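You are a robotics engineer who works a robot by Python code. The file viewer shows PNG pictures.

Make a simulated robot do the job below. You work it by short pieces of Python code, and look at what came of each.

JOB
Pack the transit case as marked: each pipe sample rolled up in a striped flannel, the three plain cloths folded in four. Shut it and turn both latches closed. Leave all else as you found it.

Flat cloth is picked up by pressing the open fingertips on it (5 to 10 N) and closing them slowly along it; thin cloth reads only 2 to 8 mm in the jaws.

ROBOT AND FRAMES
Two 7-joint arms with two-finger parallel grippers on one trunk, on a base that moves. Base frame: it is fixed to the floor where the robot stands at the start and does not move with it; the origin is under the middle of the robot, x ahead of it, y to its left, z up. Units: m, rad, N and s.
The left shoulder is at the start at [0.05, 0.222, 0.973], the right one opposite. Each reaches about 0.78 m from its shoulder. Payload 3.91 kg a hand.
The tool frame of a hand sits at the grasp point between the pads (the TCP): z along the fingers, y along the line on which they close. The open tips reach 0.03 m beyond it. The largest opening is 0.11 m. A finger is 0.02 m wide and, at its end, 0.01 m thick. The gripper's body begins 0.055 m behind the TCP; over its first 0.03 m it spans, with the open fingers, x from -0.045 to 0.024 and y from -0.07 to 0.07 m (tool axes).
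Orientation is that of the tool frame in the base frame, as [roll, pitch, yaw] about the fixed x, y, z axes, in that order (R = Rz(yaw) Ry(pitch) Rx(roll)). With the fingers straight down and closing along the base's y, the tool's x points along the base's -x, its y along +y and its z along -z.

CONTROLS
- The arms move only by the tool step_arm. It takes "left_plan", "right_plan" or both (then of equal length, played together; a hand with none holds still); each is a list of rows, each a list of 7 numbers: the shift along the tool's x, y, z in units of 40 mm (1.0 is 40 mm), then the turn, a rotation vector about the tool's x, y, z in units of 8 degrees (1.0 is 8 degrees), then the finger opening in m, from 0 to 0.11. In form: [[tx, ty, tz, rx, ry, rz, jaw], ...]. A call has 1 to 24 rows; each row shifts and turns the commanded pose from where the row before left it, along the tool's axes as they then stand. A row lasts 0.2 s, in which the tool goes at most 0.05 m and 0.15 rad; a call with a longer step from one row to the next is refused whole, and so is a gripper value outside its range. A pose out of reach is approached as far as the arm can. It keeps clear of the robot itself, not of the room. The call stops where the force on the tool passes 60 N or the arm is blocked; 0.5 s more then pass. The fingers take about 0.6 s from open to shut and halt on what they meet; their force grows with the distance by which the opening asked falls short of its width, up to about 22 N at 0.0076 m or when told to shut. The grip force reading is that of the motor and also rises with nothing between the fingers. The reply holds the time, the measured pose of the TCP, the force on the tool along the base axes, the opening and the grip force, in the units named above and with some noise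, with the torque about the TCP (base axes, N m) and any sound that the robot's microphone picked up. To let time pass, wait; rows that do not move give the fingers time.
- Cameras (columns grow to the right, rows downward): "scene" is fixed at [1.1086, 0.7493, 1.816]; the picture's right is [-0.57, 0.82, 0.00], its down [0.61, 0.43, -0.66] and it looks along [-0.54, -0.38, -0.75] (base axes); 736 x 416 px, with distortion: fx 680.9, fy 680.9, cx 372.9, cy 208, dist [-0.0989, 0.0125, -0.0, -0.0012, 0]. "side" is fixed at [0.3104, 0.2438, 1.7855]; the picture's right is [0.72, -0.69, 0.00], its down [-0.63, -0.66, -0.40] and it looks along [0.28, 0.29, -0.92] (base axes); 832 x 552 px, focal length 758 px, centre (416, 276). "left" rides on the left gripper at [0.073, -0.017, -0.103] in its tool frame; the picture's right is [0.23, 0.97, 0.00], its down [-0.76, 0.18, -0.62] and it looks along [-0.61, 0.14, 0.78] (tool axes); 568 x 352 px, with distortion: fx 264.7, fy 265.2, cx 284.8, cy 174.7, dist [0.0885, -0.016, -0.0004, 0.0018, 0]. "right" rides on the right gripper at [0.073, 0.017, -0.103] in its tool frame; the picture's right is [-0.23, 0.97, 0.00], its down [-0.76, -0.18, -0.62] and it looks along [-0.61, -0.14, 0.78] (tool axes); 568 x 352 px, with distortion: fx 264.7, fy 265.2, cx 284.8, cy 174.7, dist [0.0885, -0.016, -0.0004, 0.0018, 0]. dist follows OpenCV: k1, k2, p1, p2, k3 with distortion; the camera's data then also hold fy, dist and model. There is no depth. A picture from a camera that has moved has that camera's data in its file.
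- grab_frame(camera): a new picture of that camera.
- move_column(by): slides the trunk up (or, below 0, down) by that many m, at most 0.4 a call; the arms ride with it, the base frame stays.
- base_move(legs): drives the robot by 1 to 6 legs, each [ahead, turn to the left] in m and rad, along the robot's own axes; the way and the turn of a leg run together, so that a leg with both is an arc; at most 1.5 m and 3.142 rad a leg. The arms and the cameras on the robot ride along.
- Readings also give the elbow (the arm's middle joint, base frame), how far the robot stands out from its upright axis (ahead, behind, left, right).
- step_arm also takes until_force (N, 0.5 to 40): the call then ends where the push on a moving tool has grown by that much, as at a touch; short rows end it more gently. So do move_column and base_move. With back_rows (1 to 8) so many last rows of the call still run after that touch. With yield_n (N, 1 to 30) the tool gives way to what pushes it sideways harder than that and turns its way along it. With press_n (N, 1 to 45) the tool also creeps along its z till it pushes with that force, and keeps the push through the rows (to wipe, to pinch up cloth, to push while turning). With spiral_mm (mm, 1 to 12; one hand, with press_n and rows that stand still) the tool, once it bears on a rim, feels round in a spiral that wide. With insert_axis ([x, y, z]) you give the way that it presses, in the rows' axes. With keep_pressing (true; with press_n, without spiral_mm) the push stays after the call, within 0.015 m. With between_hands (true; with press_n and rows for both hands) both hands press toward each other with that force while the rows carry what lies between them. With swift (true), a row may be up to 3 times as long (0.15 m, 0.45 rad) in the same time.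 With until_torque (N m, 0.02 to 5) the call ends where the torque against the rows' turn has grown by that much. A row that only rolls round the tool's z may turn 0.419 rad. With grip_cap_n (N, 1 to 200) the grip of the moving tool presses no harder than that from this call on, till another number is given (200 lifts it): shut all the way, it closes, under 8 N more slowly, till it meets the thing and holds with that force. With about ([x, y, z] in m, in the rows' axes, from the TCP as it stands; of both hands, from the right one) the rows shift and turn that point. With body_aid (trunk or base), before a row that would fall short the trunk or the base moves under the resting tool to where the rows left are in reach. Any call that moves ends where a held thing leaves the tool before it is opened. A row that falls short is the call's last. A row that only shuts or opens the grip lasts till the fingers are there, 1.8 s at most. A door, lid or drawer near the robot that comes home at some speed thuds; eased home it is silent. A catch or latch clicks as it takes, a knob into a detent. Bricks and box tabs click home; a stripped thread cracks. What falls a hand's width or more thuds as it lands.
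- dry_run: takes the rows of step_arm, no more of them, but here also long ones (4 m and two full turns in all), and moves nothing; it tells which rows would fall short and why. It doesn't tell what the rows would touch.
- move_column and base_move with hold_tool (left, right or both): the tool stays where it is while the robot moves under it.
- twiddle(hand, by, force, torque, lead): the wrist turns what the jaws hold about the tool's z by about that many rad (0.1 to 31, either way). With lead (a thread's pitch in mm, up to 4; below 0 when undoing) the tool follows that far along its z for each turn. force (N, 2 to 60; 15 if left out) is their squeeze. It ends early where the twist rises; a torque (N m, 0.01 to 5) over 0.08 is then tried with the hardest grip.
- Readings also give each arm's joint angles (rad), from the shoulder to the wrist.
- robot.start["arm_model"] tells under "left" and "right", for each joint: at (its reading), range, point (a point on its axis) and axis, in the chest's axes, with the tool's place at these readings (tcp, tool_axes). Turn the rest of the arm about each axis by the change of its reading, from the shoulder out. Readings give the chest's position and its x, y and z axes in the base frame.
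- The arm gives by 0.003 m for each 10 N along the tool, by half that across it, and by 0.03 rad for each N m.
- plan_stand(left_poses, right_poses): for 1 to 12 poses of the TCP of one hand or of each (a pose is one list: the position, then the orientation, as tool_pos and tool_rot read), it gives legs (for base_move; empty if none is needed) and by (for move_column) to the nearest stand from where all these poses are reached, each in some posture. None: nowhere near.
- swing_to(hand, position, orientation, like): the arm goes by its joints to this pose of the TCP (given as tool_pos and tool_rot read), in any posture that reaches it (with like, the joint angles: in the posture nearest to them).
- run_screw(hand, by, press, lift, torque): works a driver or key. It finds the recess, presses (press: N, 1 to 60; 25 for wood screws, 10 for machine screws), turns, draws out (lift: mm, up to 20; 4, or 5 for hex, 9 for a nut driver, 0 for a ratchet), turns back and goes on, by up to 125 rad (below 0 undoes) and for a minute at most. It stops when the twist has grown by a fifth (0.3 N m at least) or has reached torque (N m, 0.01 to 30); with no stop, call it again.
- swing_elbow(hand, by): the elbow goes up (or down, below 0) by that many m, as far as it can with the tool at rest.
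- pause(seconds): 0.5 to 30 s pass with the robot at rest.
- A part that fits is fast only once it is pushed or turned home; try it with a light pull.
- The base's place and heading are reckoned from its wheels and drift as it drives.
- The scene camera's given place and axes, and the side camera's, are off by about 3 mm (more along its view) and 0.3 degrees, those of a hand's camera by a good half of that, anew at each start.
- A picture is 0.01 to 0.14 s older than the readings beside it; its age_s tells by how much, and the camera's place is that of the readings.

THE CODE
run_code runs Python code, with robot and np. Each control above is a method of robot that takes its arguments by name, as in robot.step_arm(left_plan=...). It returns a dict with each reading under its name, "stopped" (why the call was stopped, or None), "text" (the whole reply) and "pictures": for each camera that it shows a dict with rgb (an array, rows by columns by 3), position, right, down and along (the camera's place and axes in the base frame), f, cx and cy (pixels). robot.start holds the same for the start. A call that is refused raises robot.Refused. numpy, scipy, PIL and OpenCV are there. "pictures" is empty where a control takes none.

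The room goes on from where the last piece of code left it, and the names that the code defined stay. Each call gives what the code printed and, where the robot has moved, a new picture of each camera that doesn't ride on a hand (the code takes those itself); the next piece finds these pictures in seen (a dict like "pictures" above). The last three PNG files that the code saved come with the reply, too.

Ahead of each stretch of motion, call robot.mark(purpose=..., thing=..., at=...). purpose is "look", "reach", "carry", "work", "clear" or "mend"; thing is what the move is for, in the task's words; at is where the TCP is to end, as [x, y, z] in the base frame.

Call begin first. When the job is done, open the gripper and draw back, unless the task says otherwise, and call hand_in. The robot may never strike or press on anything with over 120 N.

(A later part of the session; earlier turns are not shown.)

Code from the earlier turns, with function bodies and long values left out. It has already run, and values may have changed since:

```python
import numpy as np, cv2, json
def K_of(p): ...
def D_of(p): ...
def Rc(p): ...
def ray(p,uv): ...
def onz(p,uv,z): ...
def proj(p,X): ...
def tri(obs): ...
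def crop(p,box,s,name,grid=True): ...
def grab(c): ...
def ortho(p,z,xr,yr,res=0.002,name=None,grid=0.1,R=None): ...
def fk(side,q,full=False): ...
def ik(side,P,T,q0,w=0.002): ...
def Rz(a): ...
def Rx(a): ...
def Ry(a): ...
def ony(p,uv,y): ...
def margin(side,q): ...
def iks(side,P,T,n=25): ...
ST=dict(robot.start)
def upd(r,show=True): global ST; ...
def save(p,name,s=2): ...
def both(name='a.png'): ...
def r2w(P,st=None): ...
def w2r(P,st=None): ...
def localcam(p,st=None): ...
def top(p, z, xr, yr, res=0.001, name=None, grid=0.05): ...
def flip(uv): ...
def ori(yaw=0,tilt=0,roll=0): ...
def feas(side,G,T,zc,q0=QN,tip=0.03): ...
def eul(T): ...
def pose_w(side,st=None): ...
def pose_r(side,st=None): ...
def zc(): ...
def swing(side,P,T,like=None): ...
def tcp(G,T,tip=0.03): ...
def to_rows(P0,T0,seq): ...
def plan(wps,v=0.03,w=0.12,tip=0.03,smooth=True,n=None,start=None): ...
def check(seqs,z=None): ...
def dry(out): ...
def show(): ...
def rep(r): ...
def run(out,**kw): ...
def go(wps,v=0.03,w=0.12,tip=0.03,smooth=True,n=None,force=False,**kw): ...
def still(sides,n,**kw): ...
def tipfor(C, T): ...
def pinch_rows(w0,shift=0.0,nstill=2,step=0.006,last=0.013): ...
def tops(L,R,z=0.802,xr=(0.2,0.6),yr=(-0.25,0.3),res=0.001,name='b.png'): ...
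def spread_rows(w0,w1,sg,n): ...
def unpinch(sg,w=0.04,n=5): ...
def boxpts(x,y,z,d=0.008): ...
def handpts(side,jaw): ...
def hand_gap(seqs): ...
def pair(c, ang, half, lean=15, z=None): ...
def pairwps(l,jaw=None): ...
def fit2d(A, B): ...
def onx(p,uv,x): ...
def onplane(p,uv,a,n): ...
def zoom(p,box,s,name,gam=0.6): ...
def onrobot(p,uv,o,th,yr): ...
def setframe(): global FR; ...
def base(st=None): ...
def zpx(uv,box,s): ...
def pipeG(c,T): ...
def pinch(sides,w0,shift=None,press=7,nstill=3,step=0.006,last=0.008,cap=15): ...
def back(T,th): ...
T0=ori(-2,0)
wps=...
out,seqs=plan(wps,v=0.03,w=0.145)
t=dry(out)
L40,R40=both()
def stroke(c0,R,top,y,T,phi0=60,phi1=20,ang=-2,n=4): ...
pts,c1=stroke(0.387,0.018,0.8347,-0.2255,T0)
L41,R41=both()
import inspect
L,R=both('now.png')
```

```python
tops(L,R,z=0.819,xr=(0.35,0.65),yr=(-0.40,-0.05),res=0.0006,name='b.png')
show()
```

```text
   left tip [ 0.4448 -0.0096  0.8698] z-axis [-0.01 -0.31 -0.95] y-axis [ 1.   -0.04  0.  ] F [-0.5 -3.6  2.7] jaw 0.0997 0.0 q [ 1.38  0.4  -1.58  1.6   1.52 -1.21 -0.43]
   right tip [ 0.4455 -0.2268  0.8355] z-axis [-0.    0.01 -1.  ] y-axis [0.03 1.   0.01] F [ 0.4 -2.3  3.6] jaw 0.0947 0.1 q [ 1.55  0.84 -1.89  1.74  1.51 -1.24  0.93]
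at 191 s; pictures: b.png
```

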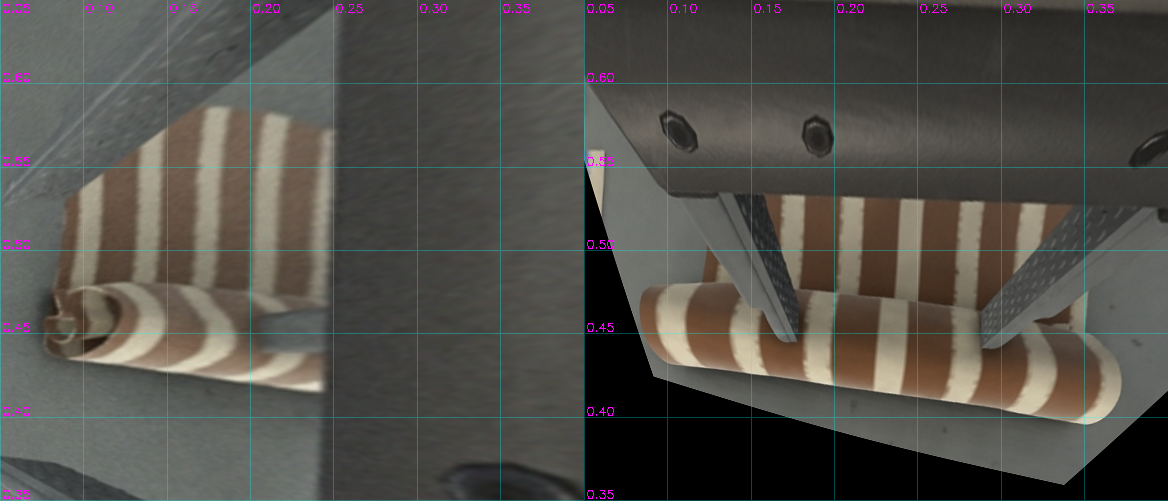

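```python
robot.mark(purpose='work',thing='roll the pipe sample up in the brown striped flannel',at=r2w([0.495,-0.232,0.866]).tolist())
T=ori(-5,0)
pts,c1=stroke(0.434,R=0.0185,top=0.8355,y=-0.2275,T=T,phi0=60,phi1=20,ang=-5)
print(np.round(pts,4),c1)
go({'right':[([0.440,-0.227,0.846],ori(-3,0)),([0.410,-0.2255,0.843],T),(pts[0]+[-0.005,0,0.002],T)]},v=0.02)
go({'right':[(p,T) for p in pts]},v=0.008,smooth=False)
L,R=both('now.png')
tops(L,R,z=0.819,xr=(0.35,0.65),yr=(-0.40,-0.05),res=0.0006,name='b.png')
```

```text
[[ 0.4091 -0.2253  0.8262]
 [ 0.4168 -0.226   0.8301]
 [ 0.4255 -0.2268  0.833 ]
 [ 0.4347 -0.2276  0.8349]
 [ 0.4443 -0.2284  0.8355]
 [ 0.4802 -0.2315  0.8355]
 [ 0.4866 -0.2321  0.8352]
 [ 0.4929 -0.2327  0.8344]] 0.47783087292951604
t 191.8 stopped None zc 1.158 ["right joints allow a turn about the tool's z of: [1.92, -4.014]"]
   left tip [ 0.4452 -0.0097  0.8699] z-axis [-0.01 -0.31 -0.95] y-axis [ 1.   -0.04  0.  ] F [ 0.5 -2.5  0.9] jaw 0.0997 0.0 q [ 1.38  0.4  -1.58  1.6   1.52 -1.21 -0.43]
   right tip [ 0.4032 -0.2257  0.8264] z-axis [ 0.   -0.01 -1.  ] y-axis [ 0.09  1.   -0.01] F [ 2.9 -2.   0.3] jaw 0.0949 0.2 q [ 1.53  0.92 -1.91  1.92  1.41 -1.24  1.12]
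t 194.7 stopped None zc 1.163 ["right joints allow a turn about the tool's z of: [2.094, -3.84]"]
   left tip [ 0.4452 -0.0097  0.8698] z-axis [-0.01 -0.31 -0.95] y-axis [ 1.   -0.04  0.  ] F [-0.2 -0.7  1.5] jaw 0.0997 0.1 q [ 1.37  0.4  -1.58  1.59  1.51 -1.2  -0.44]
   right tip [ 0.4933 -0.2325  0.8334] z-axis [-0.  0. -1.] y-axis [0.09 1.   0.  ] F [ 0.6 -1.4 -1.9] jaw 0.0949 0.1 q [ 1.5   0.74 -1.83  1.49  1.54 -1.26  0.85]
at 195 s; pictures: scene, side, now.png, b.png
```

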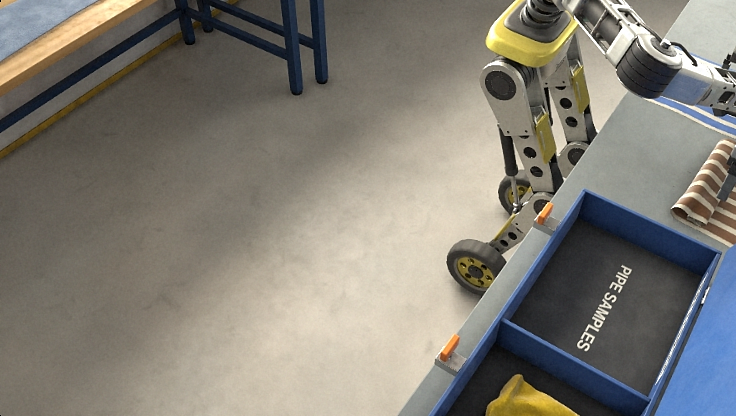

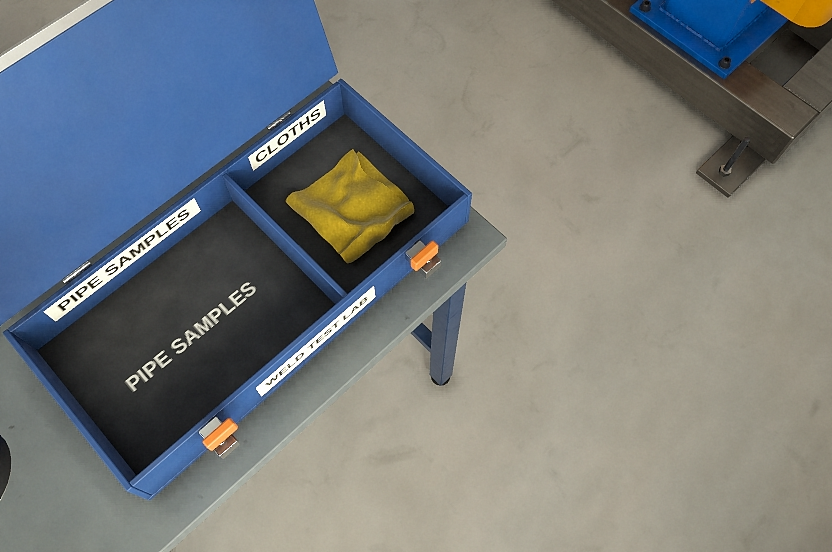

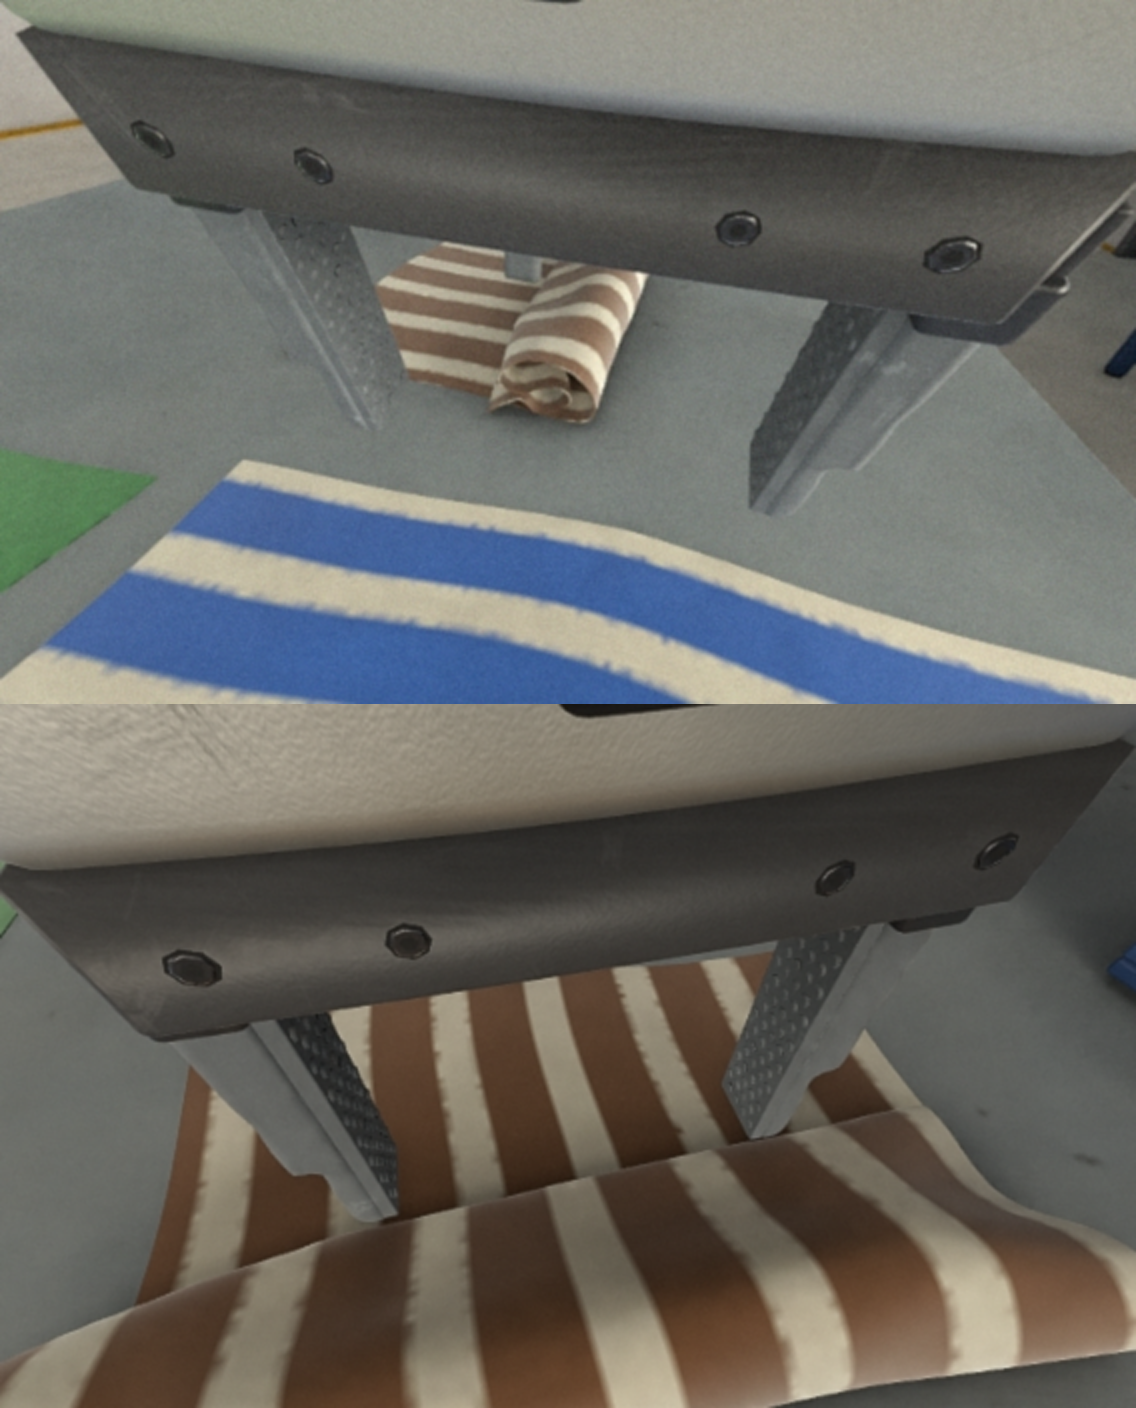

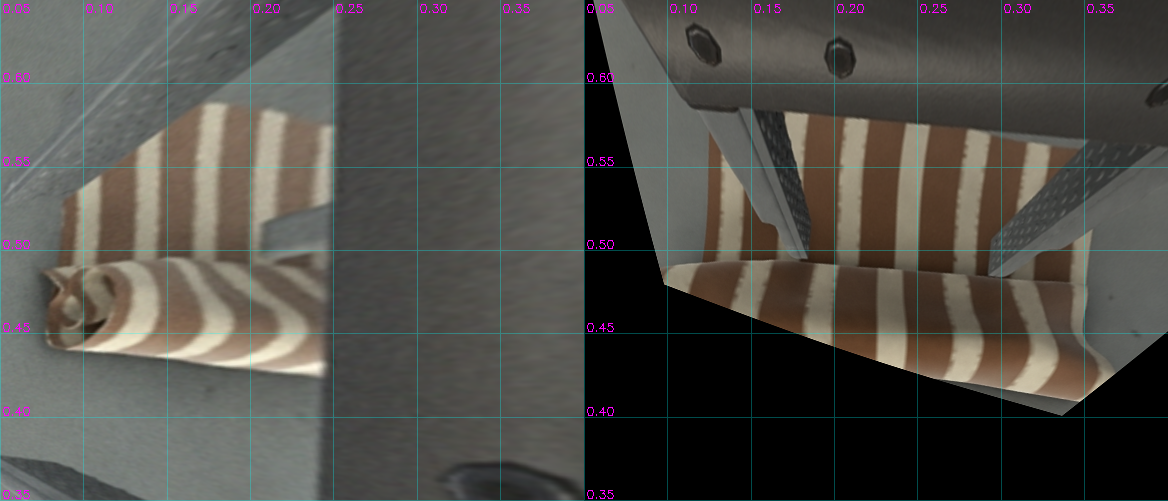

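```python
zoom(L,(220,115,340,225),9,'a.png',gam=0.7)
sc=grab('scene'); crop(sc,(640,110,736,260),7,'b.png',False)
Lc=localcam(L); print(Lc['position'])
```

```text
[0.4318 0.1006 0.9747]
at 195 s; pictures: a.png, b.png
```

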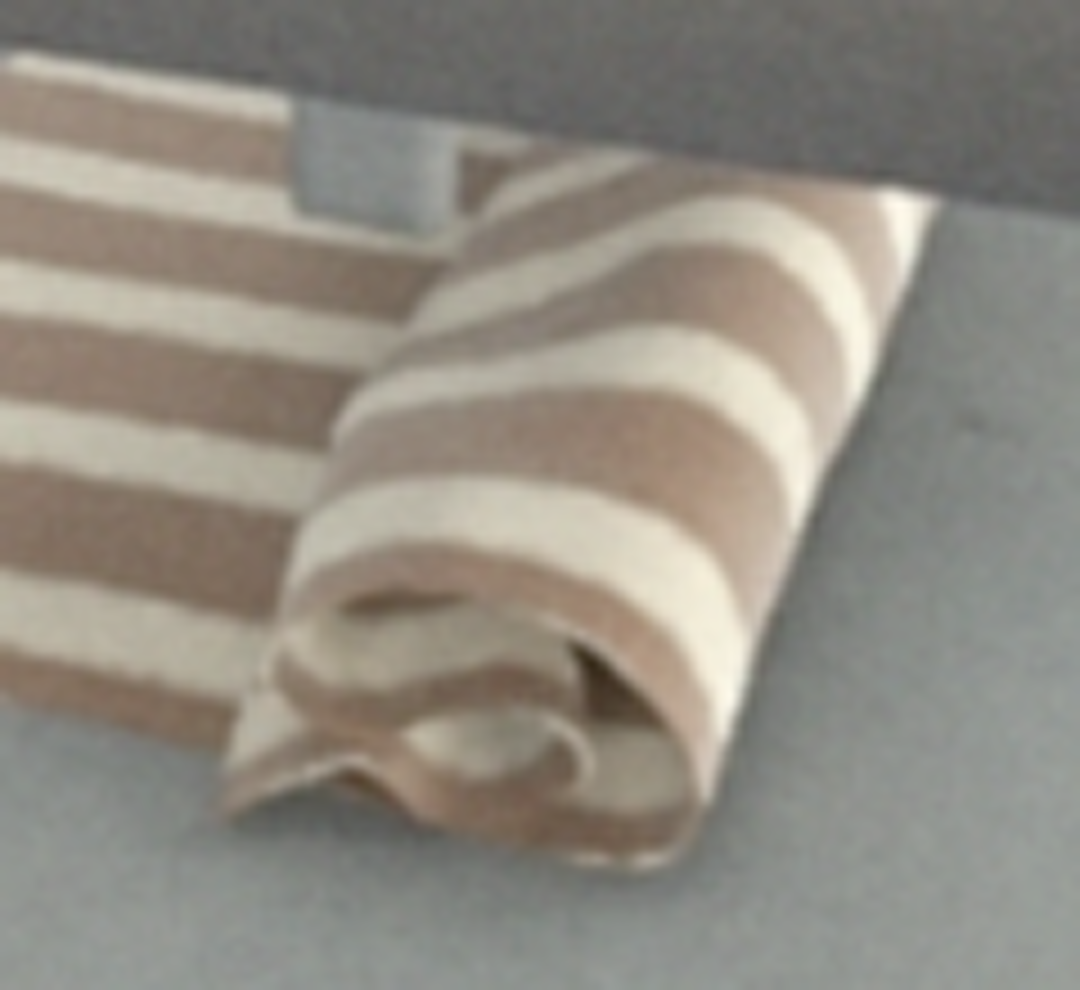

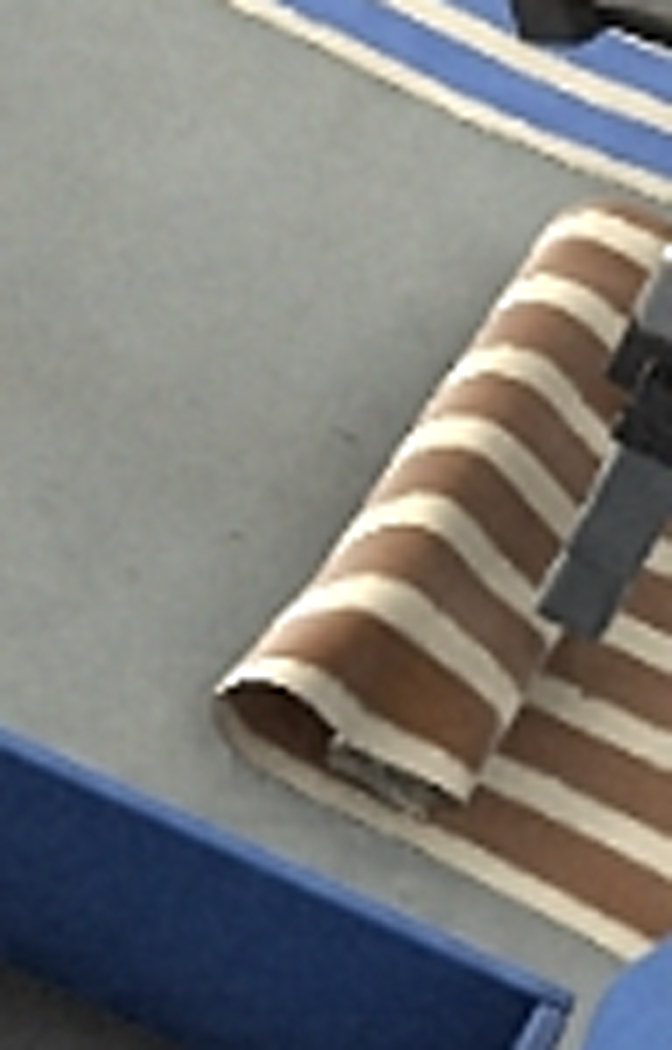

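```python
def stroke2(c,ang,sg=1,top=0.8332,R=0.018,phi0=45,phi1=35,h=0.009):
    e=sg*np.array([np.cos(np.radians(ang)),np.sin(np.radians(ang)),0]); pts=[]
    p0=np.radians(phi0);p1=np.radians(phi1);z=top-R
    for p in np.linspace(p0,0,4):
        s=R*(p0-p); pts.append((s-R*np.sin(p)-h,z+R*np.cos(p)))
    s+=2*h; pts.append((s+h,top))
    for p in (p1/2,p1): pts.append((s+R*p+R*np.sin(p)+h,z+R*np.cos(p)))
    c=np.array([c[0],c[1],0.])
    return [c+e*a+[0,0,b] for a,b in pts],(c+e*(s+R*p1))[:2]
T=ori(-6,0)
pts,c1=stroke2((0.445,-0.228),-6,sg=-1)
print(np.round(pts,4),c1)
robot.mark(purpose='mend',thing='slack first turn of the brown striped flannel',at=r2w(pts[-1]+[0,0,0.03]).tolist())
go({'right':[(p,T) for p in pts]},v=0.008,smooth=False)
L,R=both('now.png')
tops(L,R,z=0.819,xr=(0.30,0.60),yr=(-0.40,-0.05),res=0.0006,name='b.png')
zoom(L,(230,115,370,235),8,'a.png',gam=0.7)
```

```text
[[ 0.4666 -0.2303  0.8279]
 [ 0.4582 -0.2294  0.8308]
 [ 0.4492 -0.2284  0.8326]
 [ 0.4399 -0.2275  0.8332]
 [ 0.4041 -0.2237  0.8332]
 [ 0.3932 -0.2226  0.8324]
 [ 0.3829 -0.2215  0.8299]] [ 0.4021 -0.2235]
t 198.1 stopped None zc 1.163 ["right joints allow a turn about the tool's z of: [1.745, -4.189]"]
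   left tip [ 0.4452 -0.0097  0.8697] z-axis [-0.01 -0.31 -0.95] y-axis [ 1.   -0.04  0.  ] F [-0.1 -0.8  1.4] jaw 0.0997 0.1 q [ 1.37  0.4  -1.58  1.59  1.51 -1.2  -0.44]
   right tip [ 0.3825 -0.2221  0.8308] z-axis [ 0.  0. -1.] y-axis [0.1  0.99 0.  ] F [ 2.  -1.5  2.2] jaw 0.0949 0.0 q [ 1.51  0.95 -1.9   2.    1.38 -1.25  1.19]
at 198 s; pictures: scene, side, now.png, b.png, a.png
```

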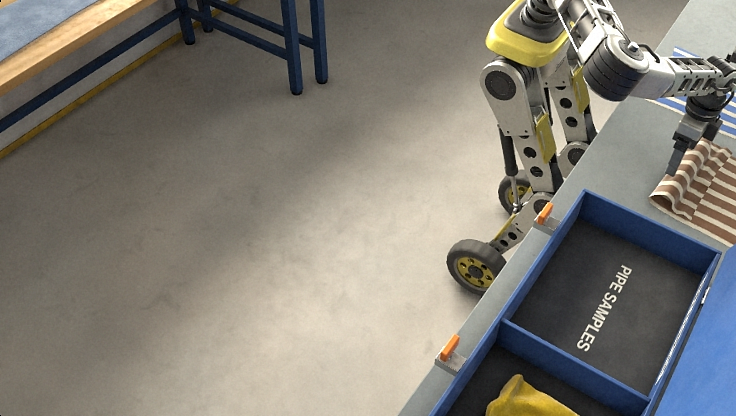

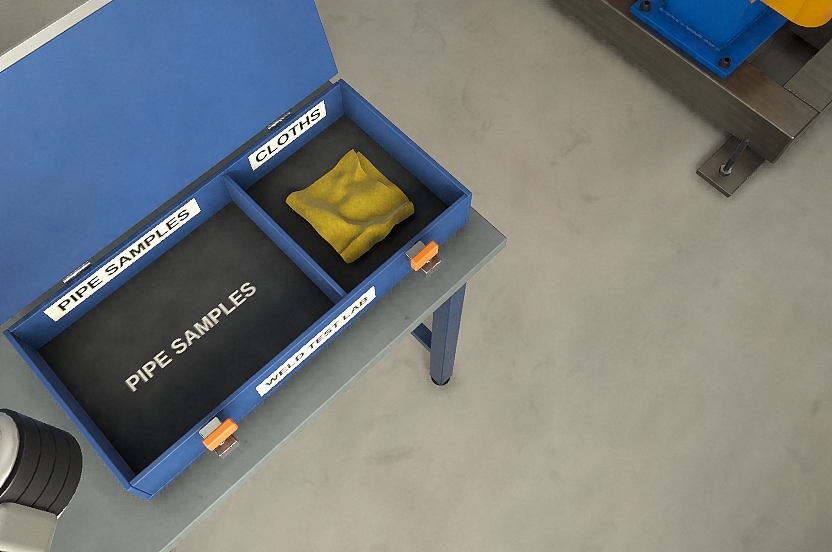

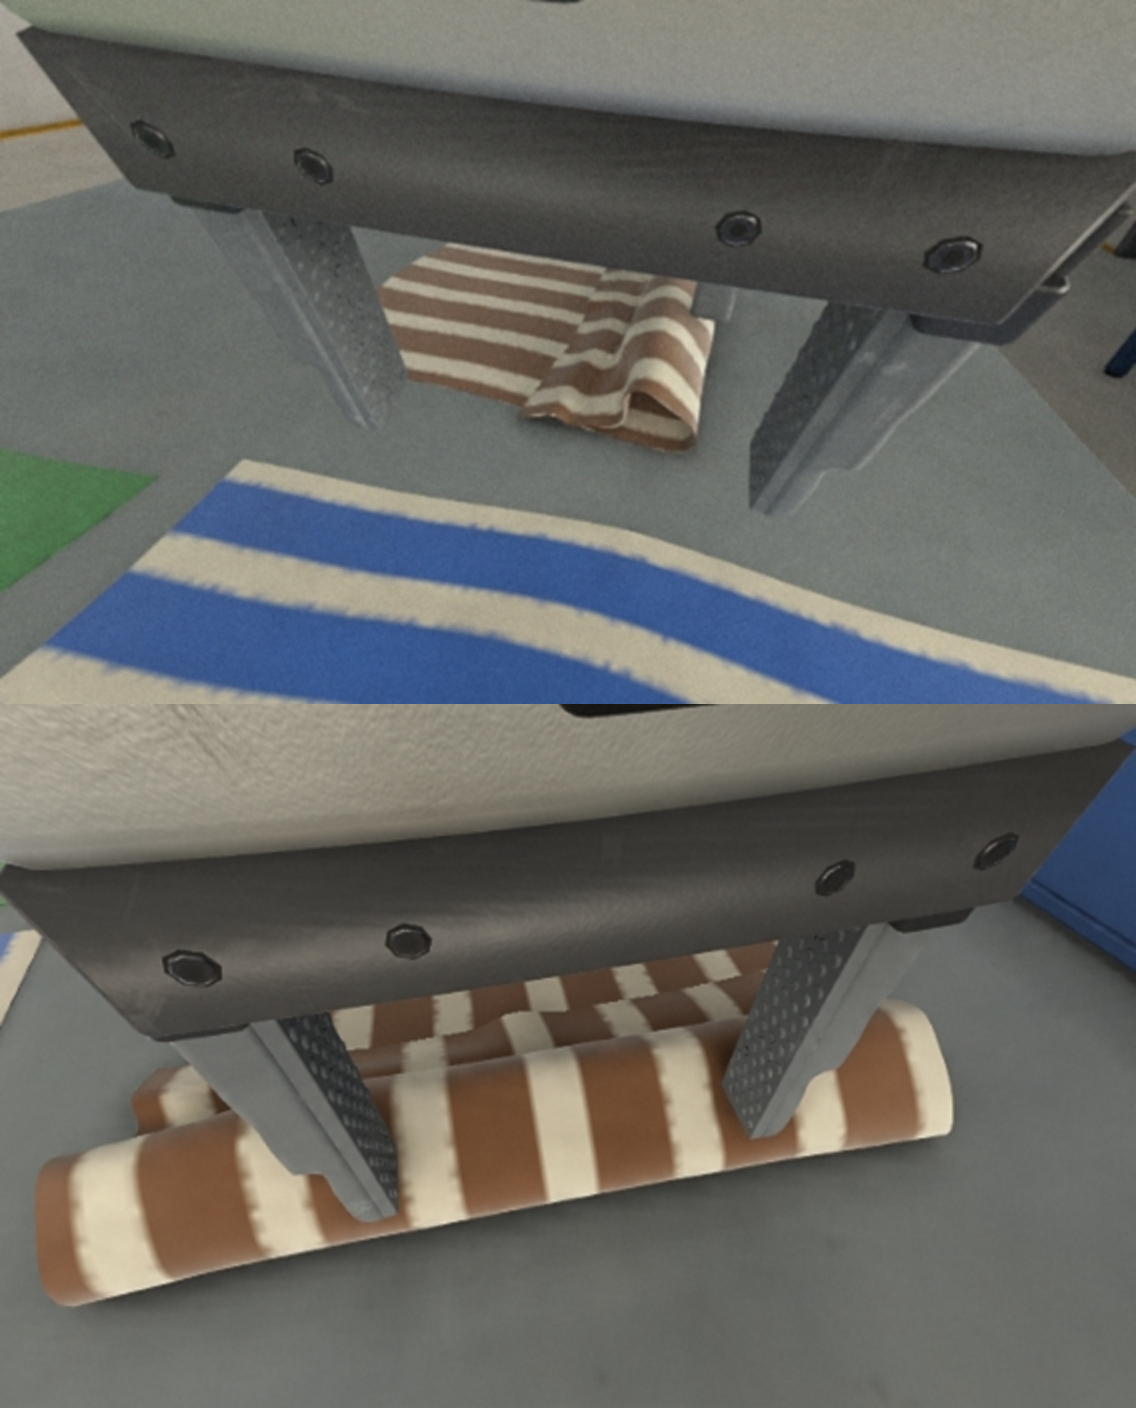

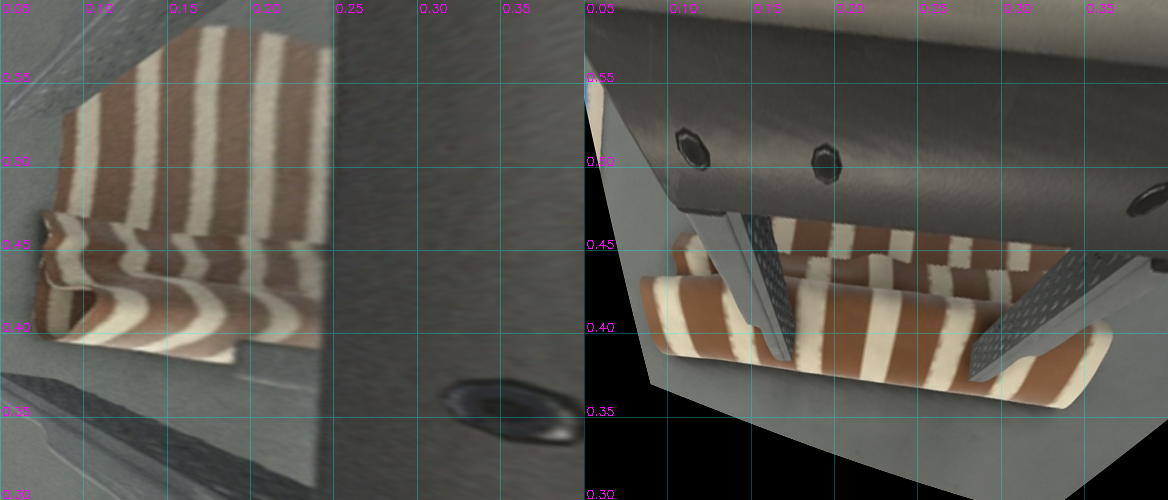

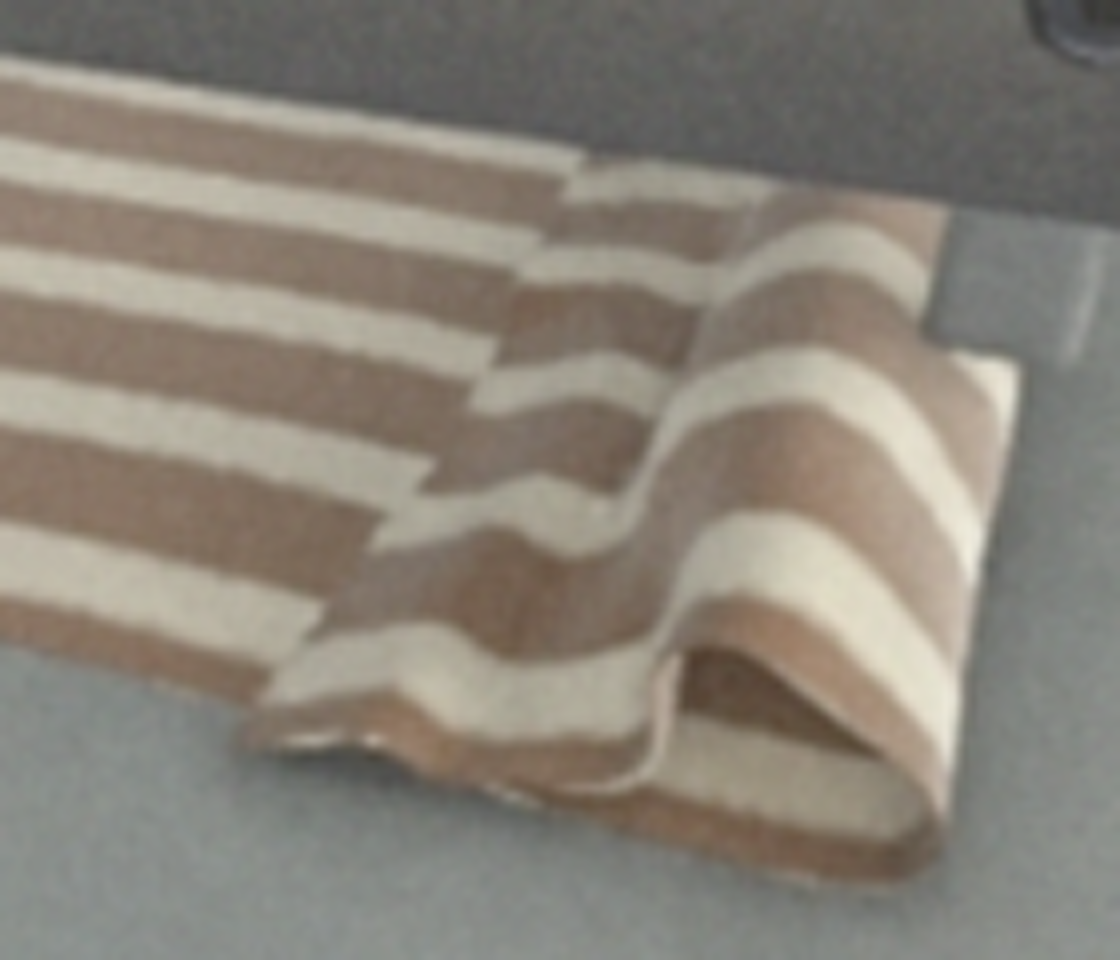

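```python
T=ori(-6,0)
pts,c1=stroke2((0.397,-0.2235),-6,sg=-1,phi0=45,phi1=32)
print(np.round(pts,4),c1)
robot.mark(purpose='mend',thing='slack first turn of the brown striped flannel',at=r2w(pts[-1]+[0,0,0.03]).tolist())
go({'right':[([0.381,-0.222,0.843],T),([0.418,-0.2255,0.843],T),(pts[0]+[0.004,0,0.002],T)]},v=0.02)
go({'right':[(p,T) for p in pts]},v=0.008,smooth=False)
L,R=both('now.png')
tops(L,R,z=0.819,xr=(0.28,0.58),yr=(-0.40,-0.05),res=0.0006,name='b.png')
zoom(L,(270,125,410,245),8,'a.png',gam=0.7)
```

```text
[[ 0.4186 -0.2258  0.8279]
 [ 0.4102 -0.2249  0.8308]
 [ 0.4012 -0.2239  0.8326]
 [ 0.3919 -0.223   0.8332]
 [ 0.3561 -0.2192  0.8332]
 [ 0.3462 -0.2182  0.8325]
 [ 0.3366 -0.2172  0.8305]] [ 0.355  -0.2191]
t 199.4 stopped None zc 1.163 ["right joints allow a turn about the tool's z of: [1.92, -4.014]"]
   left tip [ 0.4452 -0.0097  0.8697] z-axis [-0.01 -0.31 -0.95] y-axis [ 1.   -0.04  0.  ] F [-0.5 -0.3  1. ] jaw 0.0997 0.0 q [ 1.37  0.4  -1.58  1.59  1.51 -1.2  -0.44]
   right tip [ 0.4242 -0.2259  0.8306] z-axis [ 0.  0. -1.] y-axis [0.1  0.99 0.  ] F [ 3.9 -1.3  1.7] jaw 0.0949 0.0 q [ 1.5   0.88 -1.86  1.82  1.44 -1.25  1.07]
t 202.2 stopped None zc 1.163 ["right joints allow a turn about the tool's z of: [1.745, -4.363]"]
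   left tip [ 0.4447 -0.0095  0.8701] z-axis [-0.01 -0.31 -0.95] y-axis [ 1.   -0.04  0.  ] F [-0.6 -0.5  1. ] jaw 0.0997 0.1 q [ 1.37  0.4  -1.58  1.59  1.51 -1.2  -0.44]
   right tip [ 0.3357 -0.2157  0.8349] z-axis [ 0. -0. -1.] y-axis [ 0.1   0.99 -0.  ] F [ 2.6 -1.2 10.3] jaw 0.0947 0.1 q [ 1.5   1.02 -1.91  2.18  1.3  -1.27  1.32]
at 202 s; pictures: scene, side, now.png, b.png, a.png
```

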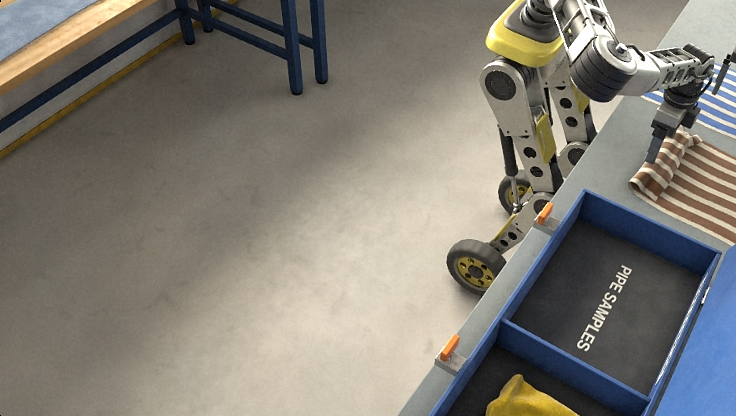

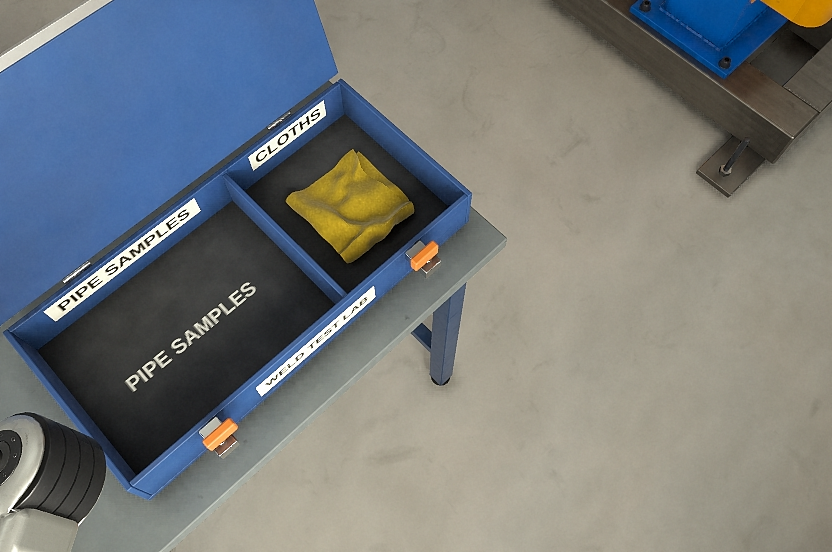

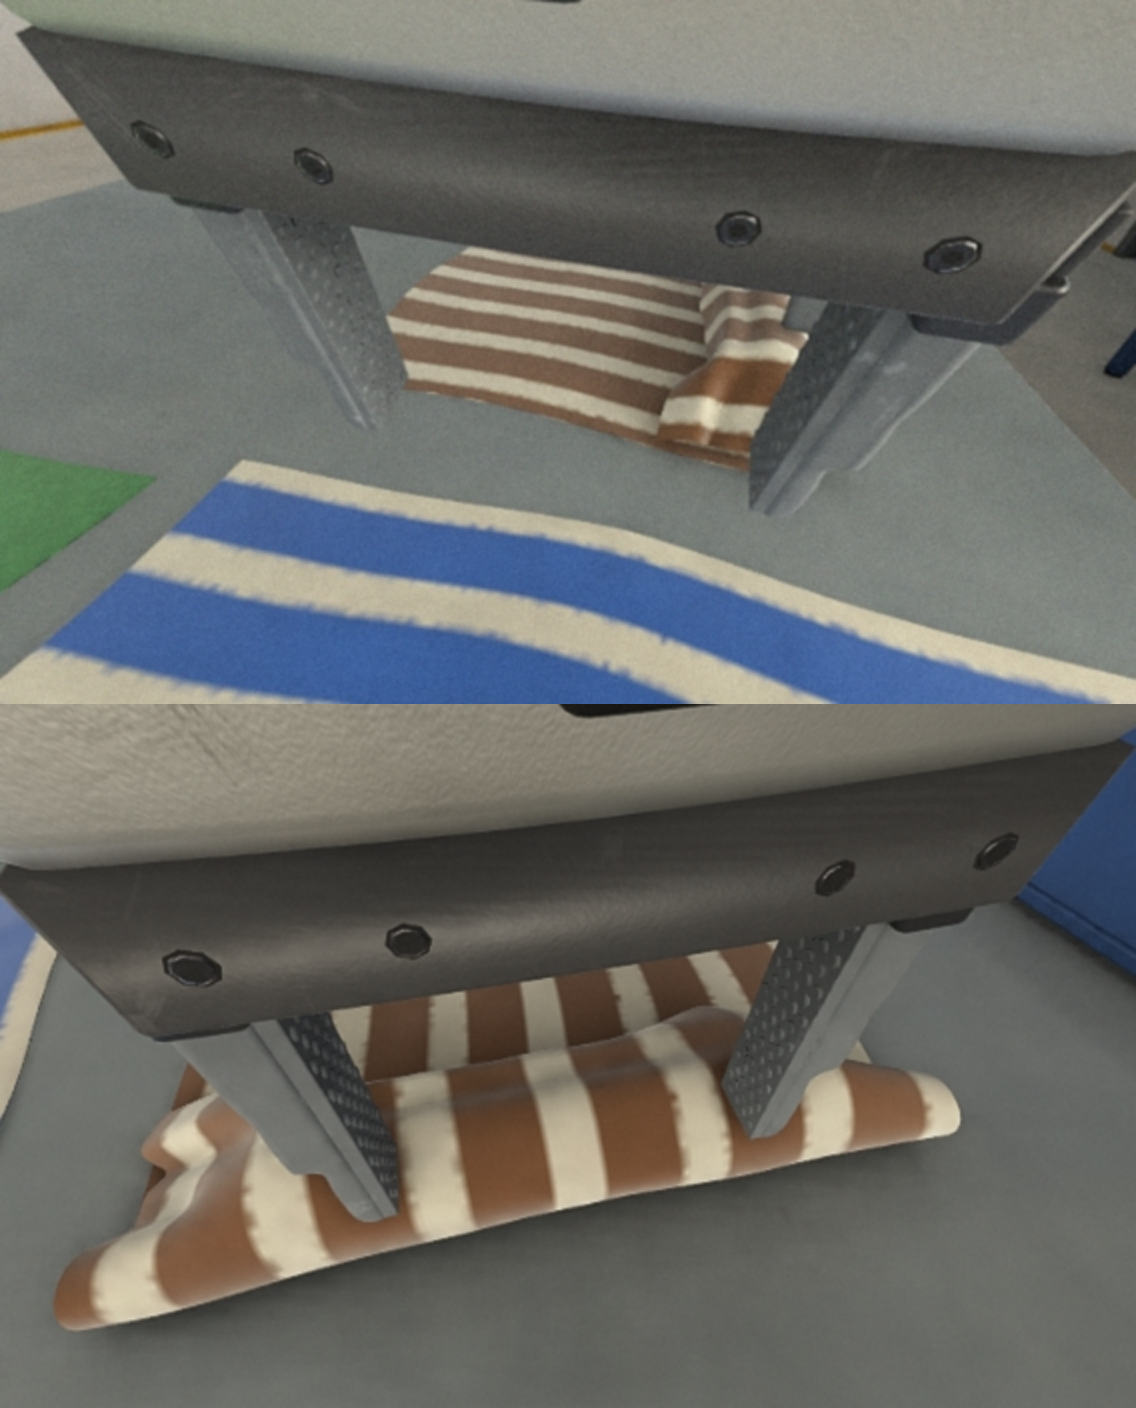

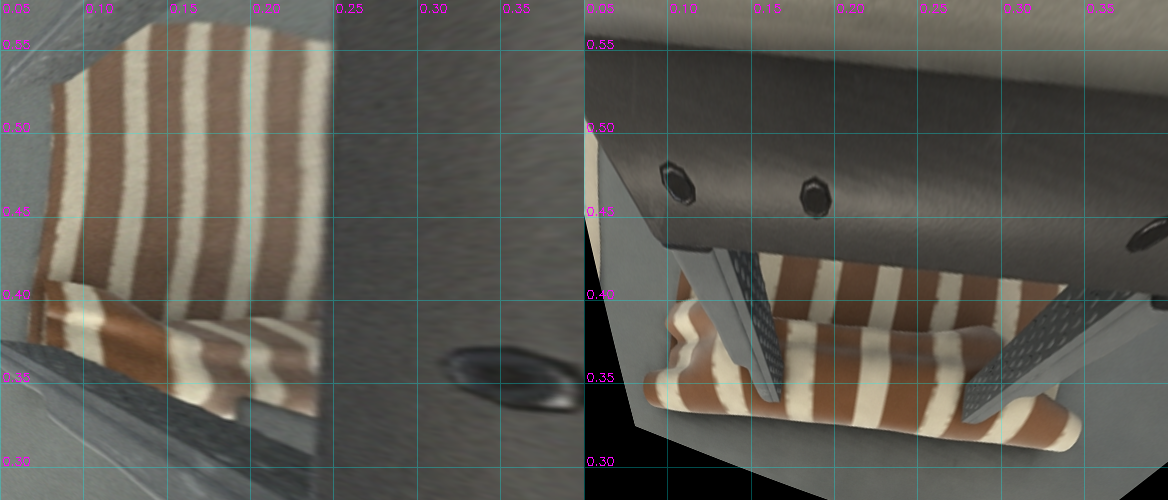

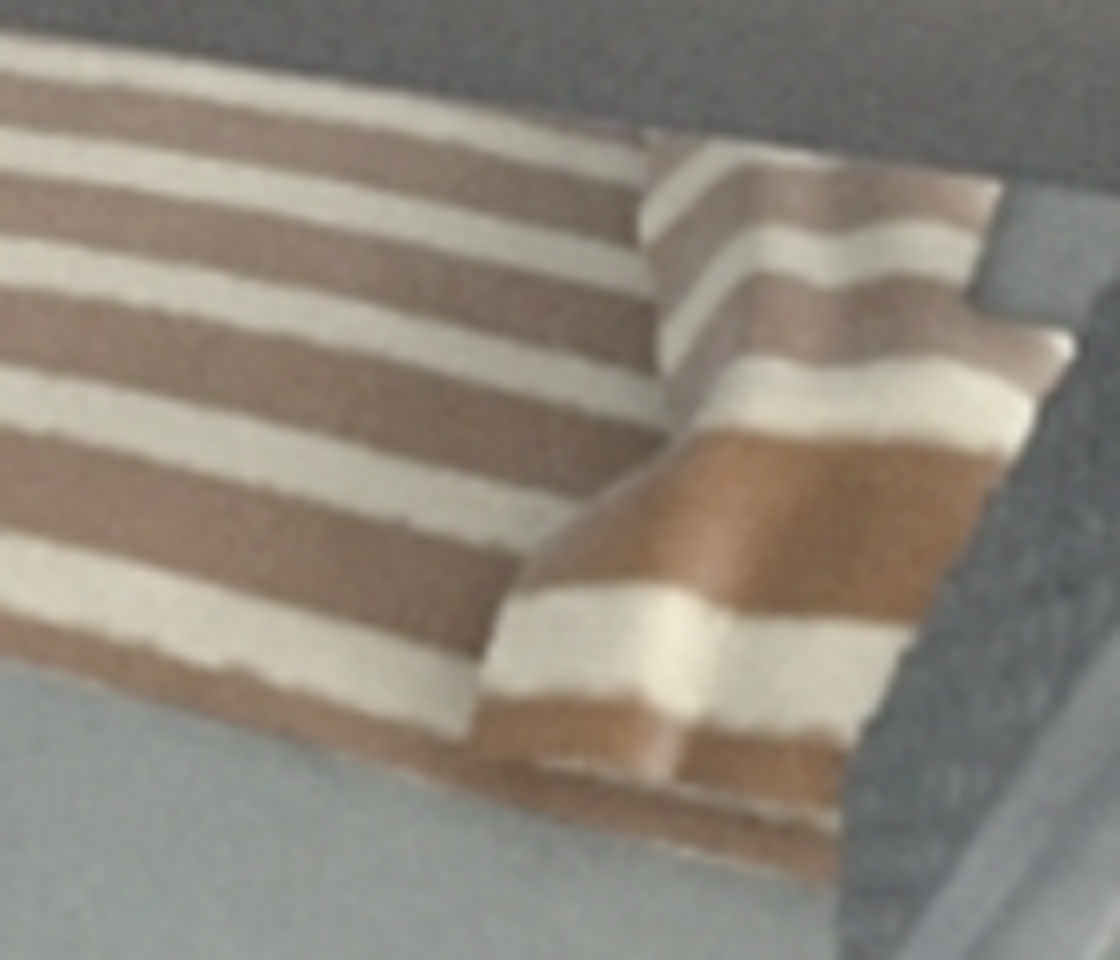

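```python
sc=grab('scene'); crop(sc,(615,110,736,230),8,'b.png',False)
zoom(R,(60,150,500,320),3,'c.png',gam=0.7)
Lc=localcam(L);Rc_=localcam(R)
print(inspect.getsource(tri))
# hem of the middle white stripe etc.
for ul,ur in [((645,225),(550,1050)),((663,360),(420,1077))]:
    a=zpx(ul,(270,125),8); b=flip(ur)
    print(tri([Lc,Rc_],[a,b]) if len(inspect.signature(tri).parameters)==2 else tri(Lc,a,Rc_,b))
```

```text
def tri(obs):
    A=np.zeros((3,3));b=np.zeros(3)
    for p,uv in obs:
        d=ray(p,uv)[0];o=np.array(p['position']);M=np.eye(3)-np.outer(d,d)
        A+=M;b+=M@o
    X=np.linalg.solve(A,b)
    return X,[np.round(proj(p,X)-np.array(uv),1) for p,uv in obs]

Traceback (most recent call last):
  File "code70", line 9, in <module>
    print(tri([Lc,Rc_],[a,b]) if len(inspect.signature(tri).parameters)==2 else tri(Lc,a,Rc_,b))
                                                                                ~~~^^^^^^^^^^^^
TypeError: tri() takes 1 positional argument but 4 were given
at 202 s; pictures: b.png, c.png
```

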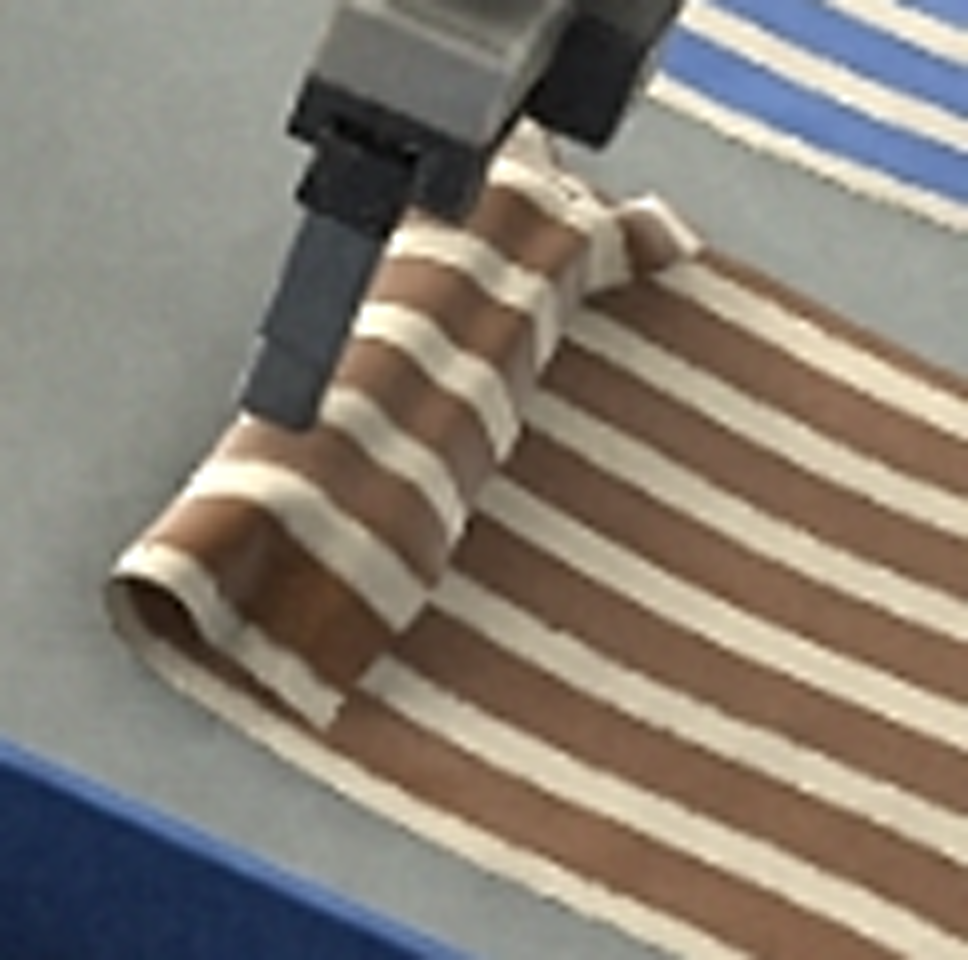

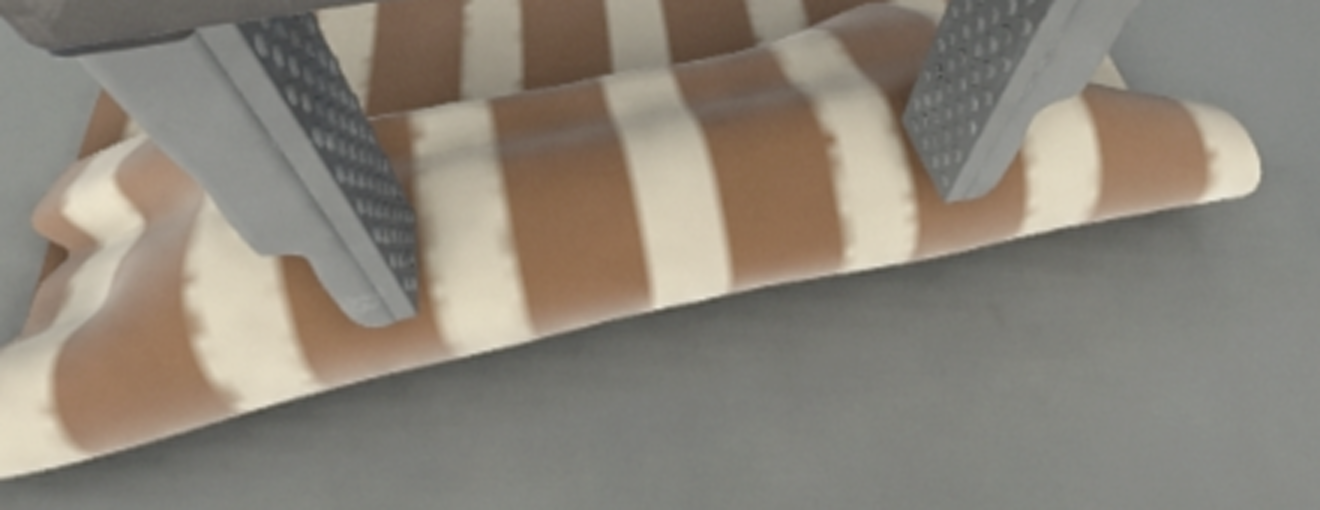

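```python
pts,c1=stroke2((0.346,-0.217),-6,sg=1,phi0=0.01,phi1=30)
pts=pts[3:]
print(np.round(pts,4),c1)
robot.mark(purpose='work',thing='roll the pipe sample up in the brown striped flannel',at=r2w(pts[-1]+[0,0,0.03]).tolist())
# rows are relative to the commanded pose, which lies 4 mm under the measured one
print([k for k in ST.keys()])
```

```text
[[ 0.3371 -0.2161  0.8332]
 [ 0.3729 -0.2198  0.8332]
 [ 0.3822 -0.2208  0.8326]
 [ 0.3912 -0.2217  0.8308]] [ 0.3733 -0.2199]
['stopped', 'text', 't', 'left_tool_pos', 'left_tool_rot', 'left_wrist_force', 'left_moment', 'left_opening', 'left_grip_force', 'left_joint angles', 'left_elbow', 'right_tool_pos', 'right_tool_rot', 'right_wrist_force', 'right_moment', 'right_opening', 'right_grip_force', 'right_joint angles', 'right_elbow', "right joints allow a turn about the tool's z of", 'trunk travel left (down, up)', 'robot x, y, heading', 'stands out', 'chest position', 'chest axes', 'pictures']
at 202 s; pictures: none, as the robot has not moved
```

```python
P,Tm=pose_r('right'); d=(P+0.03*Tm[:,2])-np.array([0.3366,-0.2172,0.8305]); print(d)
T=ori(-6,0)
go({'right':[(p+d,T) for p in pts]},v=0.007,smooth=False)
L,R=both('now.png')
tops(L,R,z=0.819,xr=(0.28,0.58),yr=(-0.40,-0.05),res=0.0006,name='b.png')
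sc=grab('scene'); crop(sc,(615,110,736,230),8,'a.png',False)
```

```text
[-0.0009  0.0015  0.0044]
t 204.5 stopped None zc 1.163 ["right joints allow a turn about the tool's z of: [1.745, -4.189]"]
   left tip [ 0.4449 -0.0095  0.8699] z-axis [-0.01 -0.31 -0.95] y-axis [ 1.   -0.04  0.  ] F [-1.3  0.1  1.4] jaw 0.0997 0.1 q [ 1.37  0.4  -1.58  1.59  1.51 -1.2  -0.44]
   right tip [ 0.3908 -0.2207  0.834 ] z-axis [-0. -0. -1.] y-axis [ 0.11  0.99 -0.  ] F [2.5 0.2 8.5] jaw 0.0949 0.0 q [ 1.52  0.93 -1.88  1.96  1.4  -1.26  1.17]
at 205 s; pictures: scene, side, now.png, b.png, a.png
```

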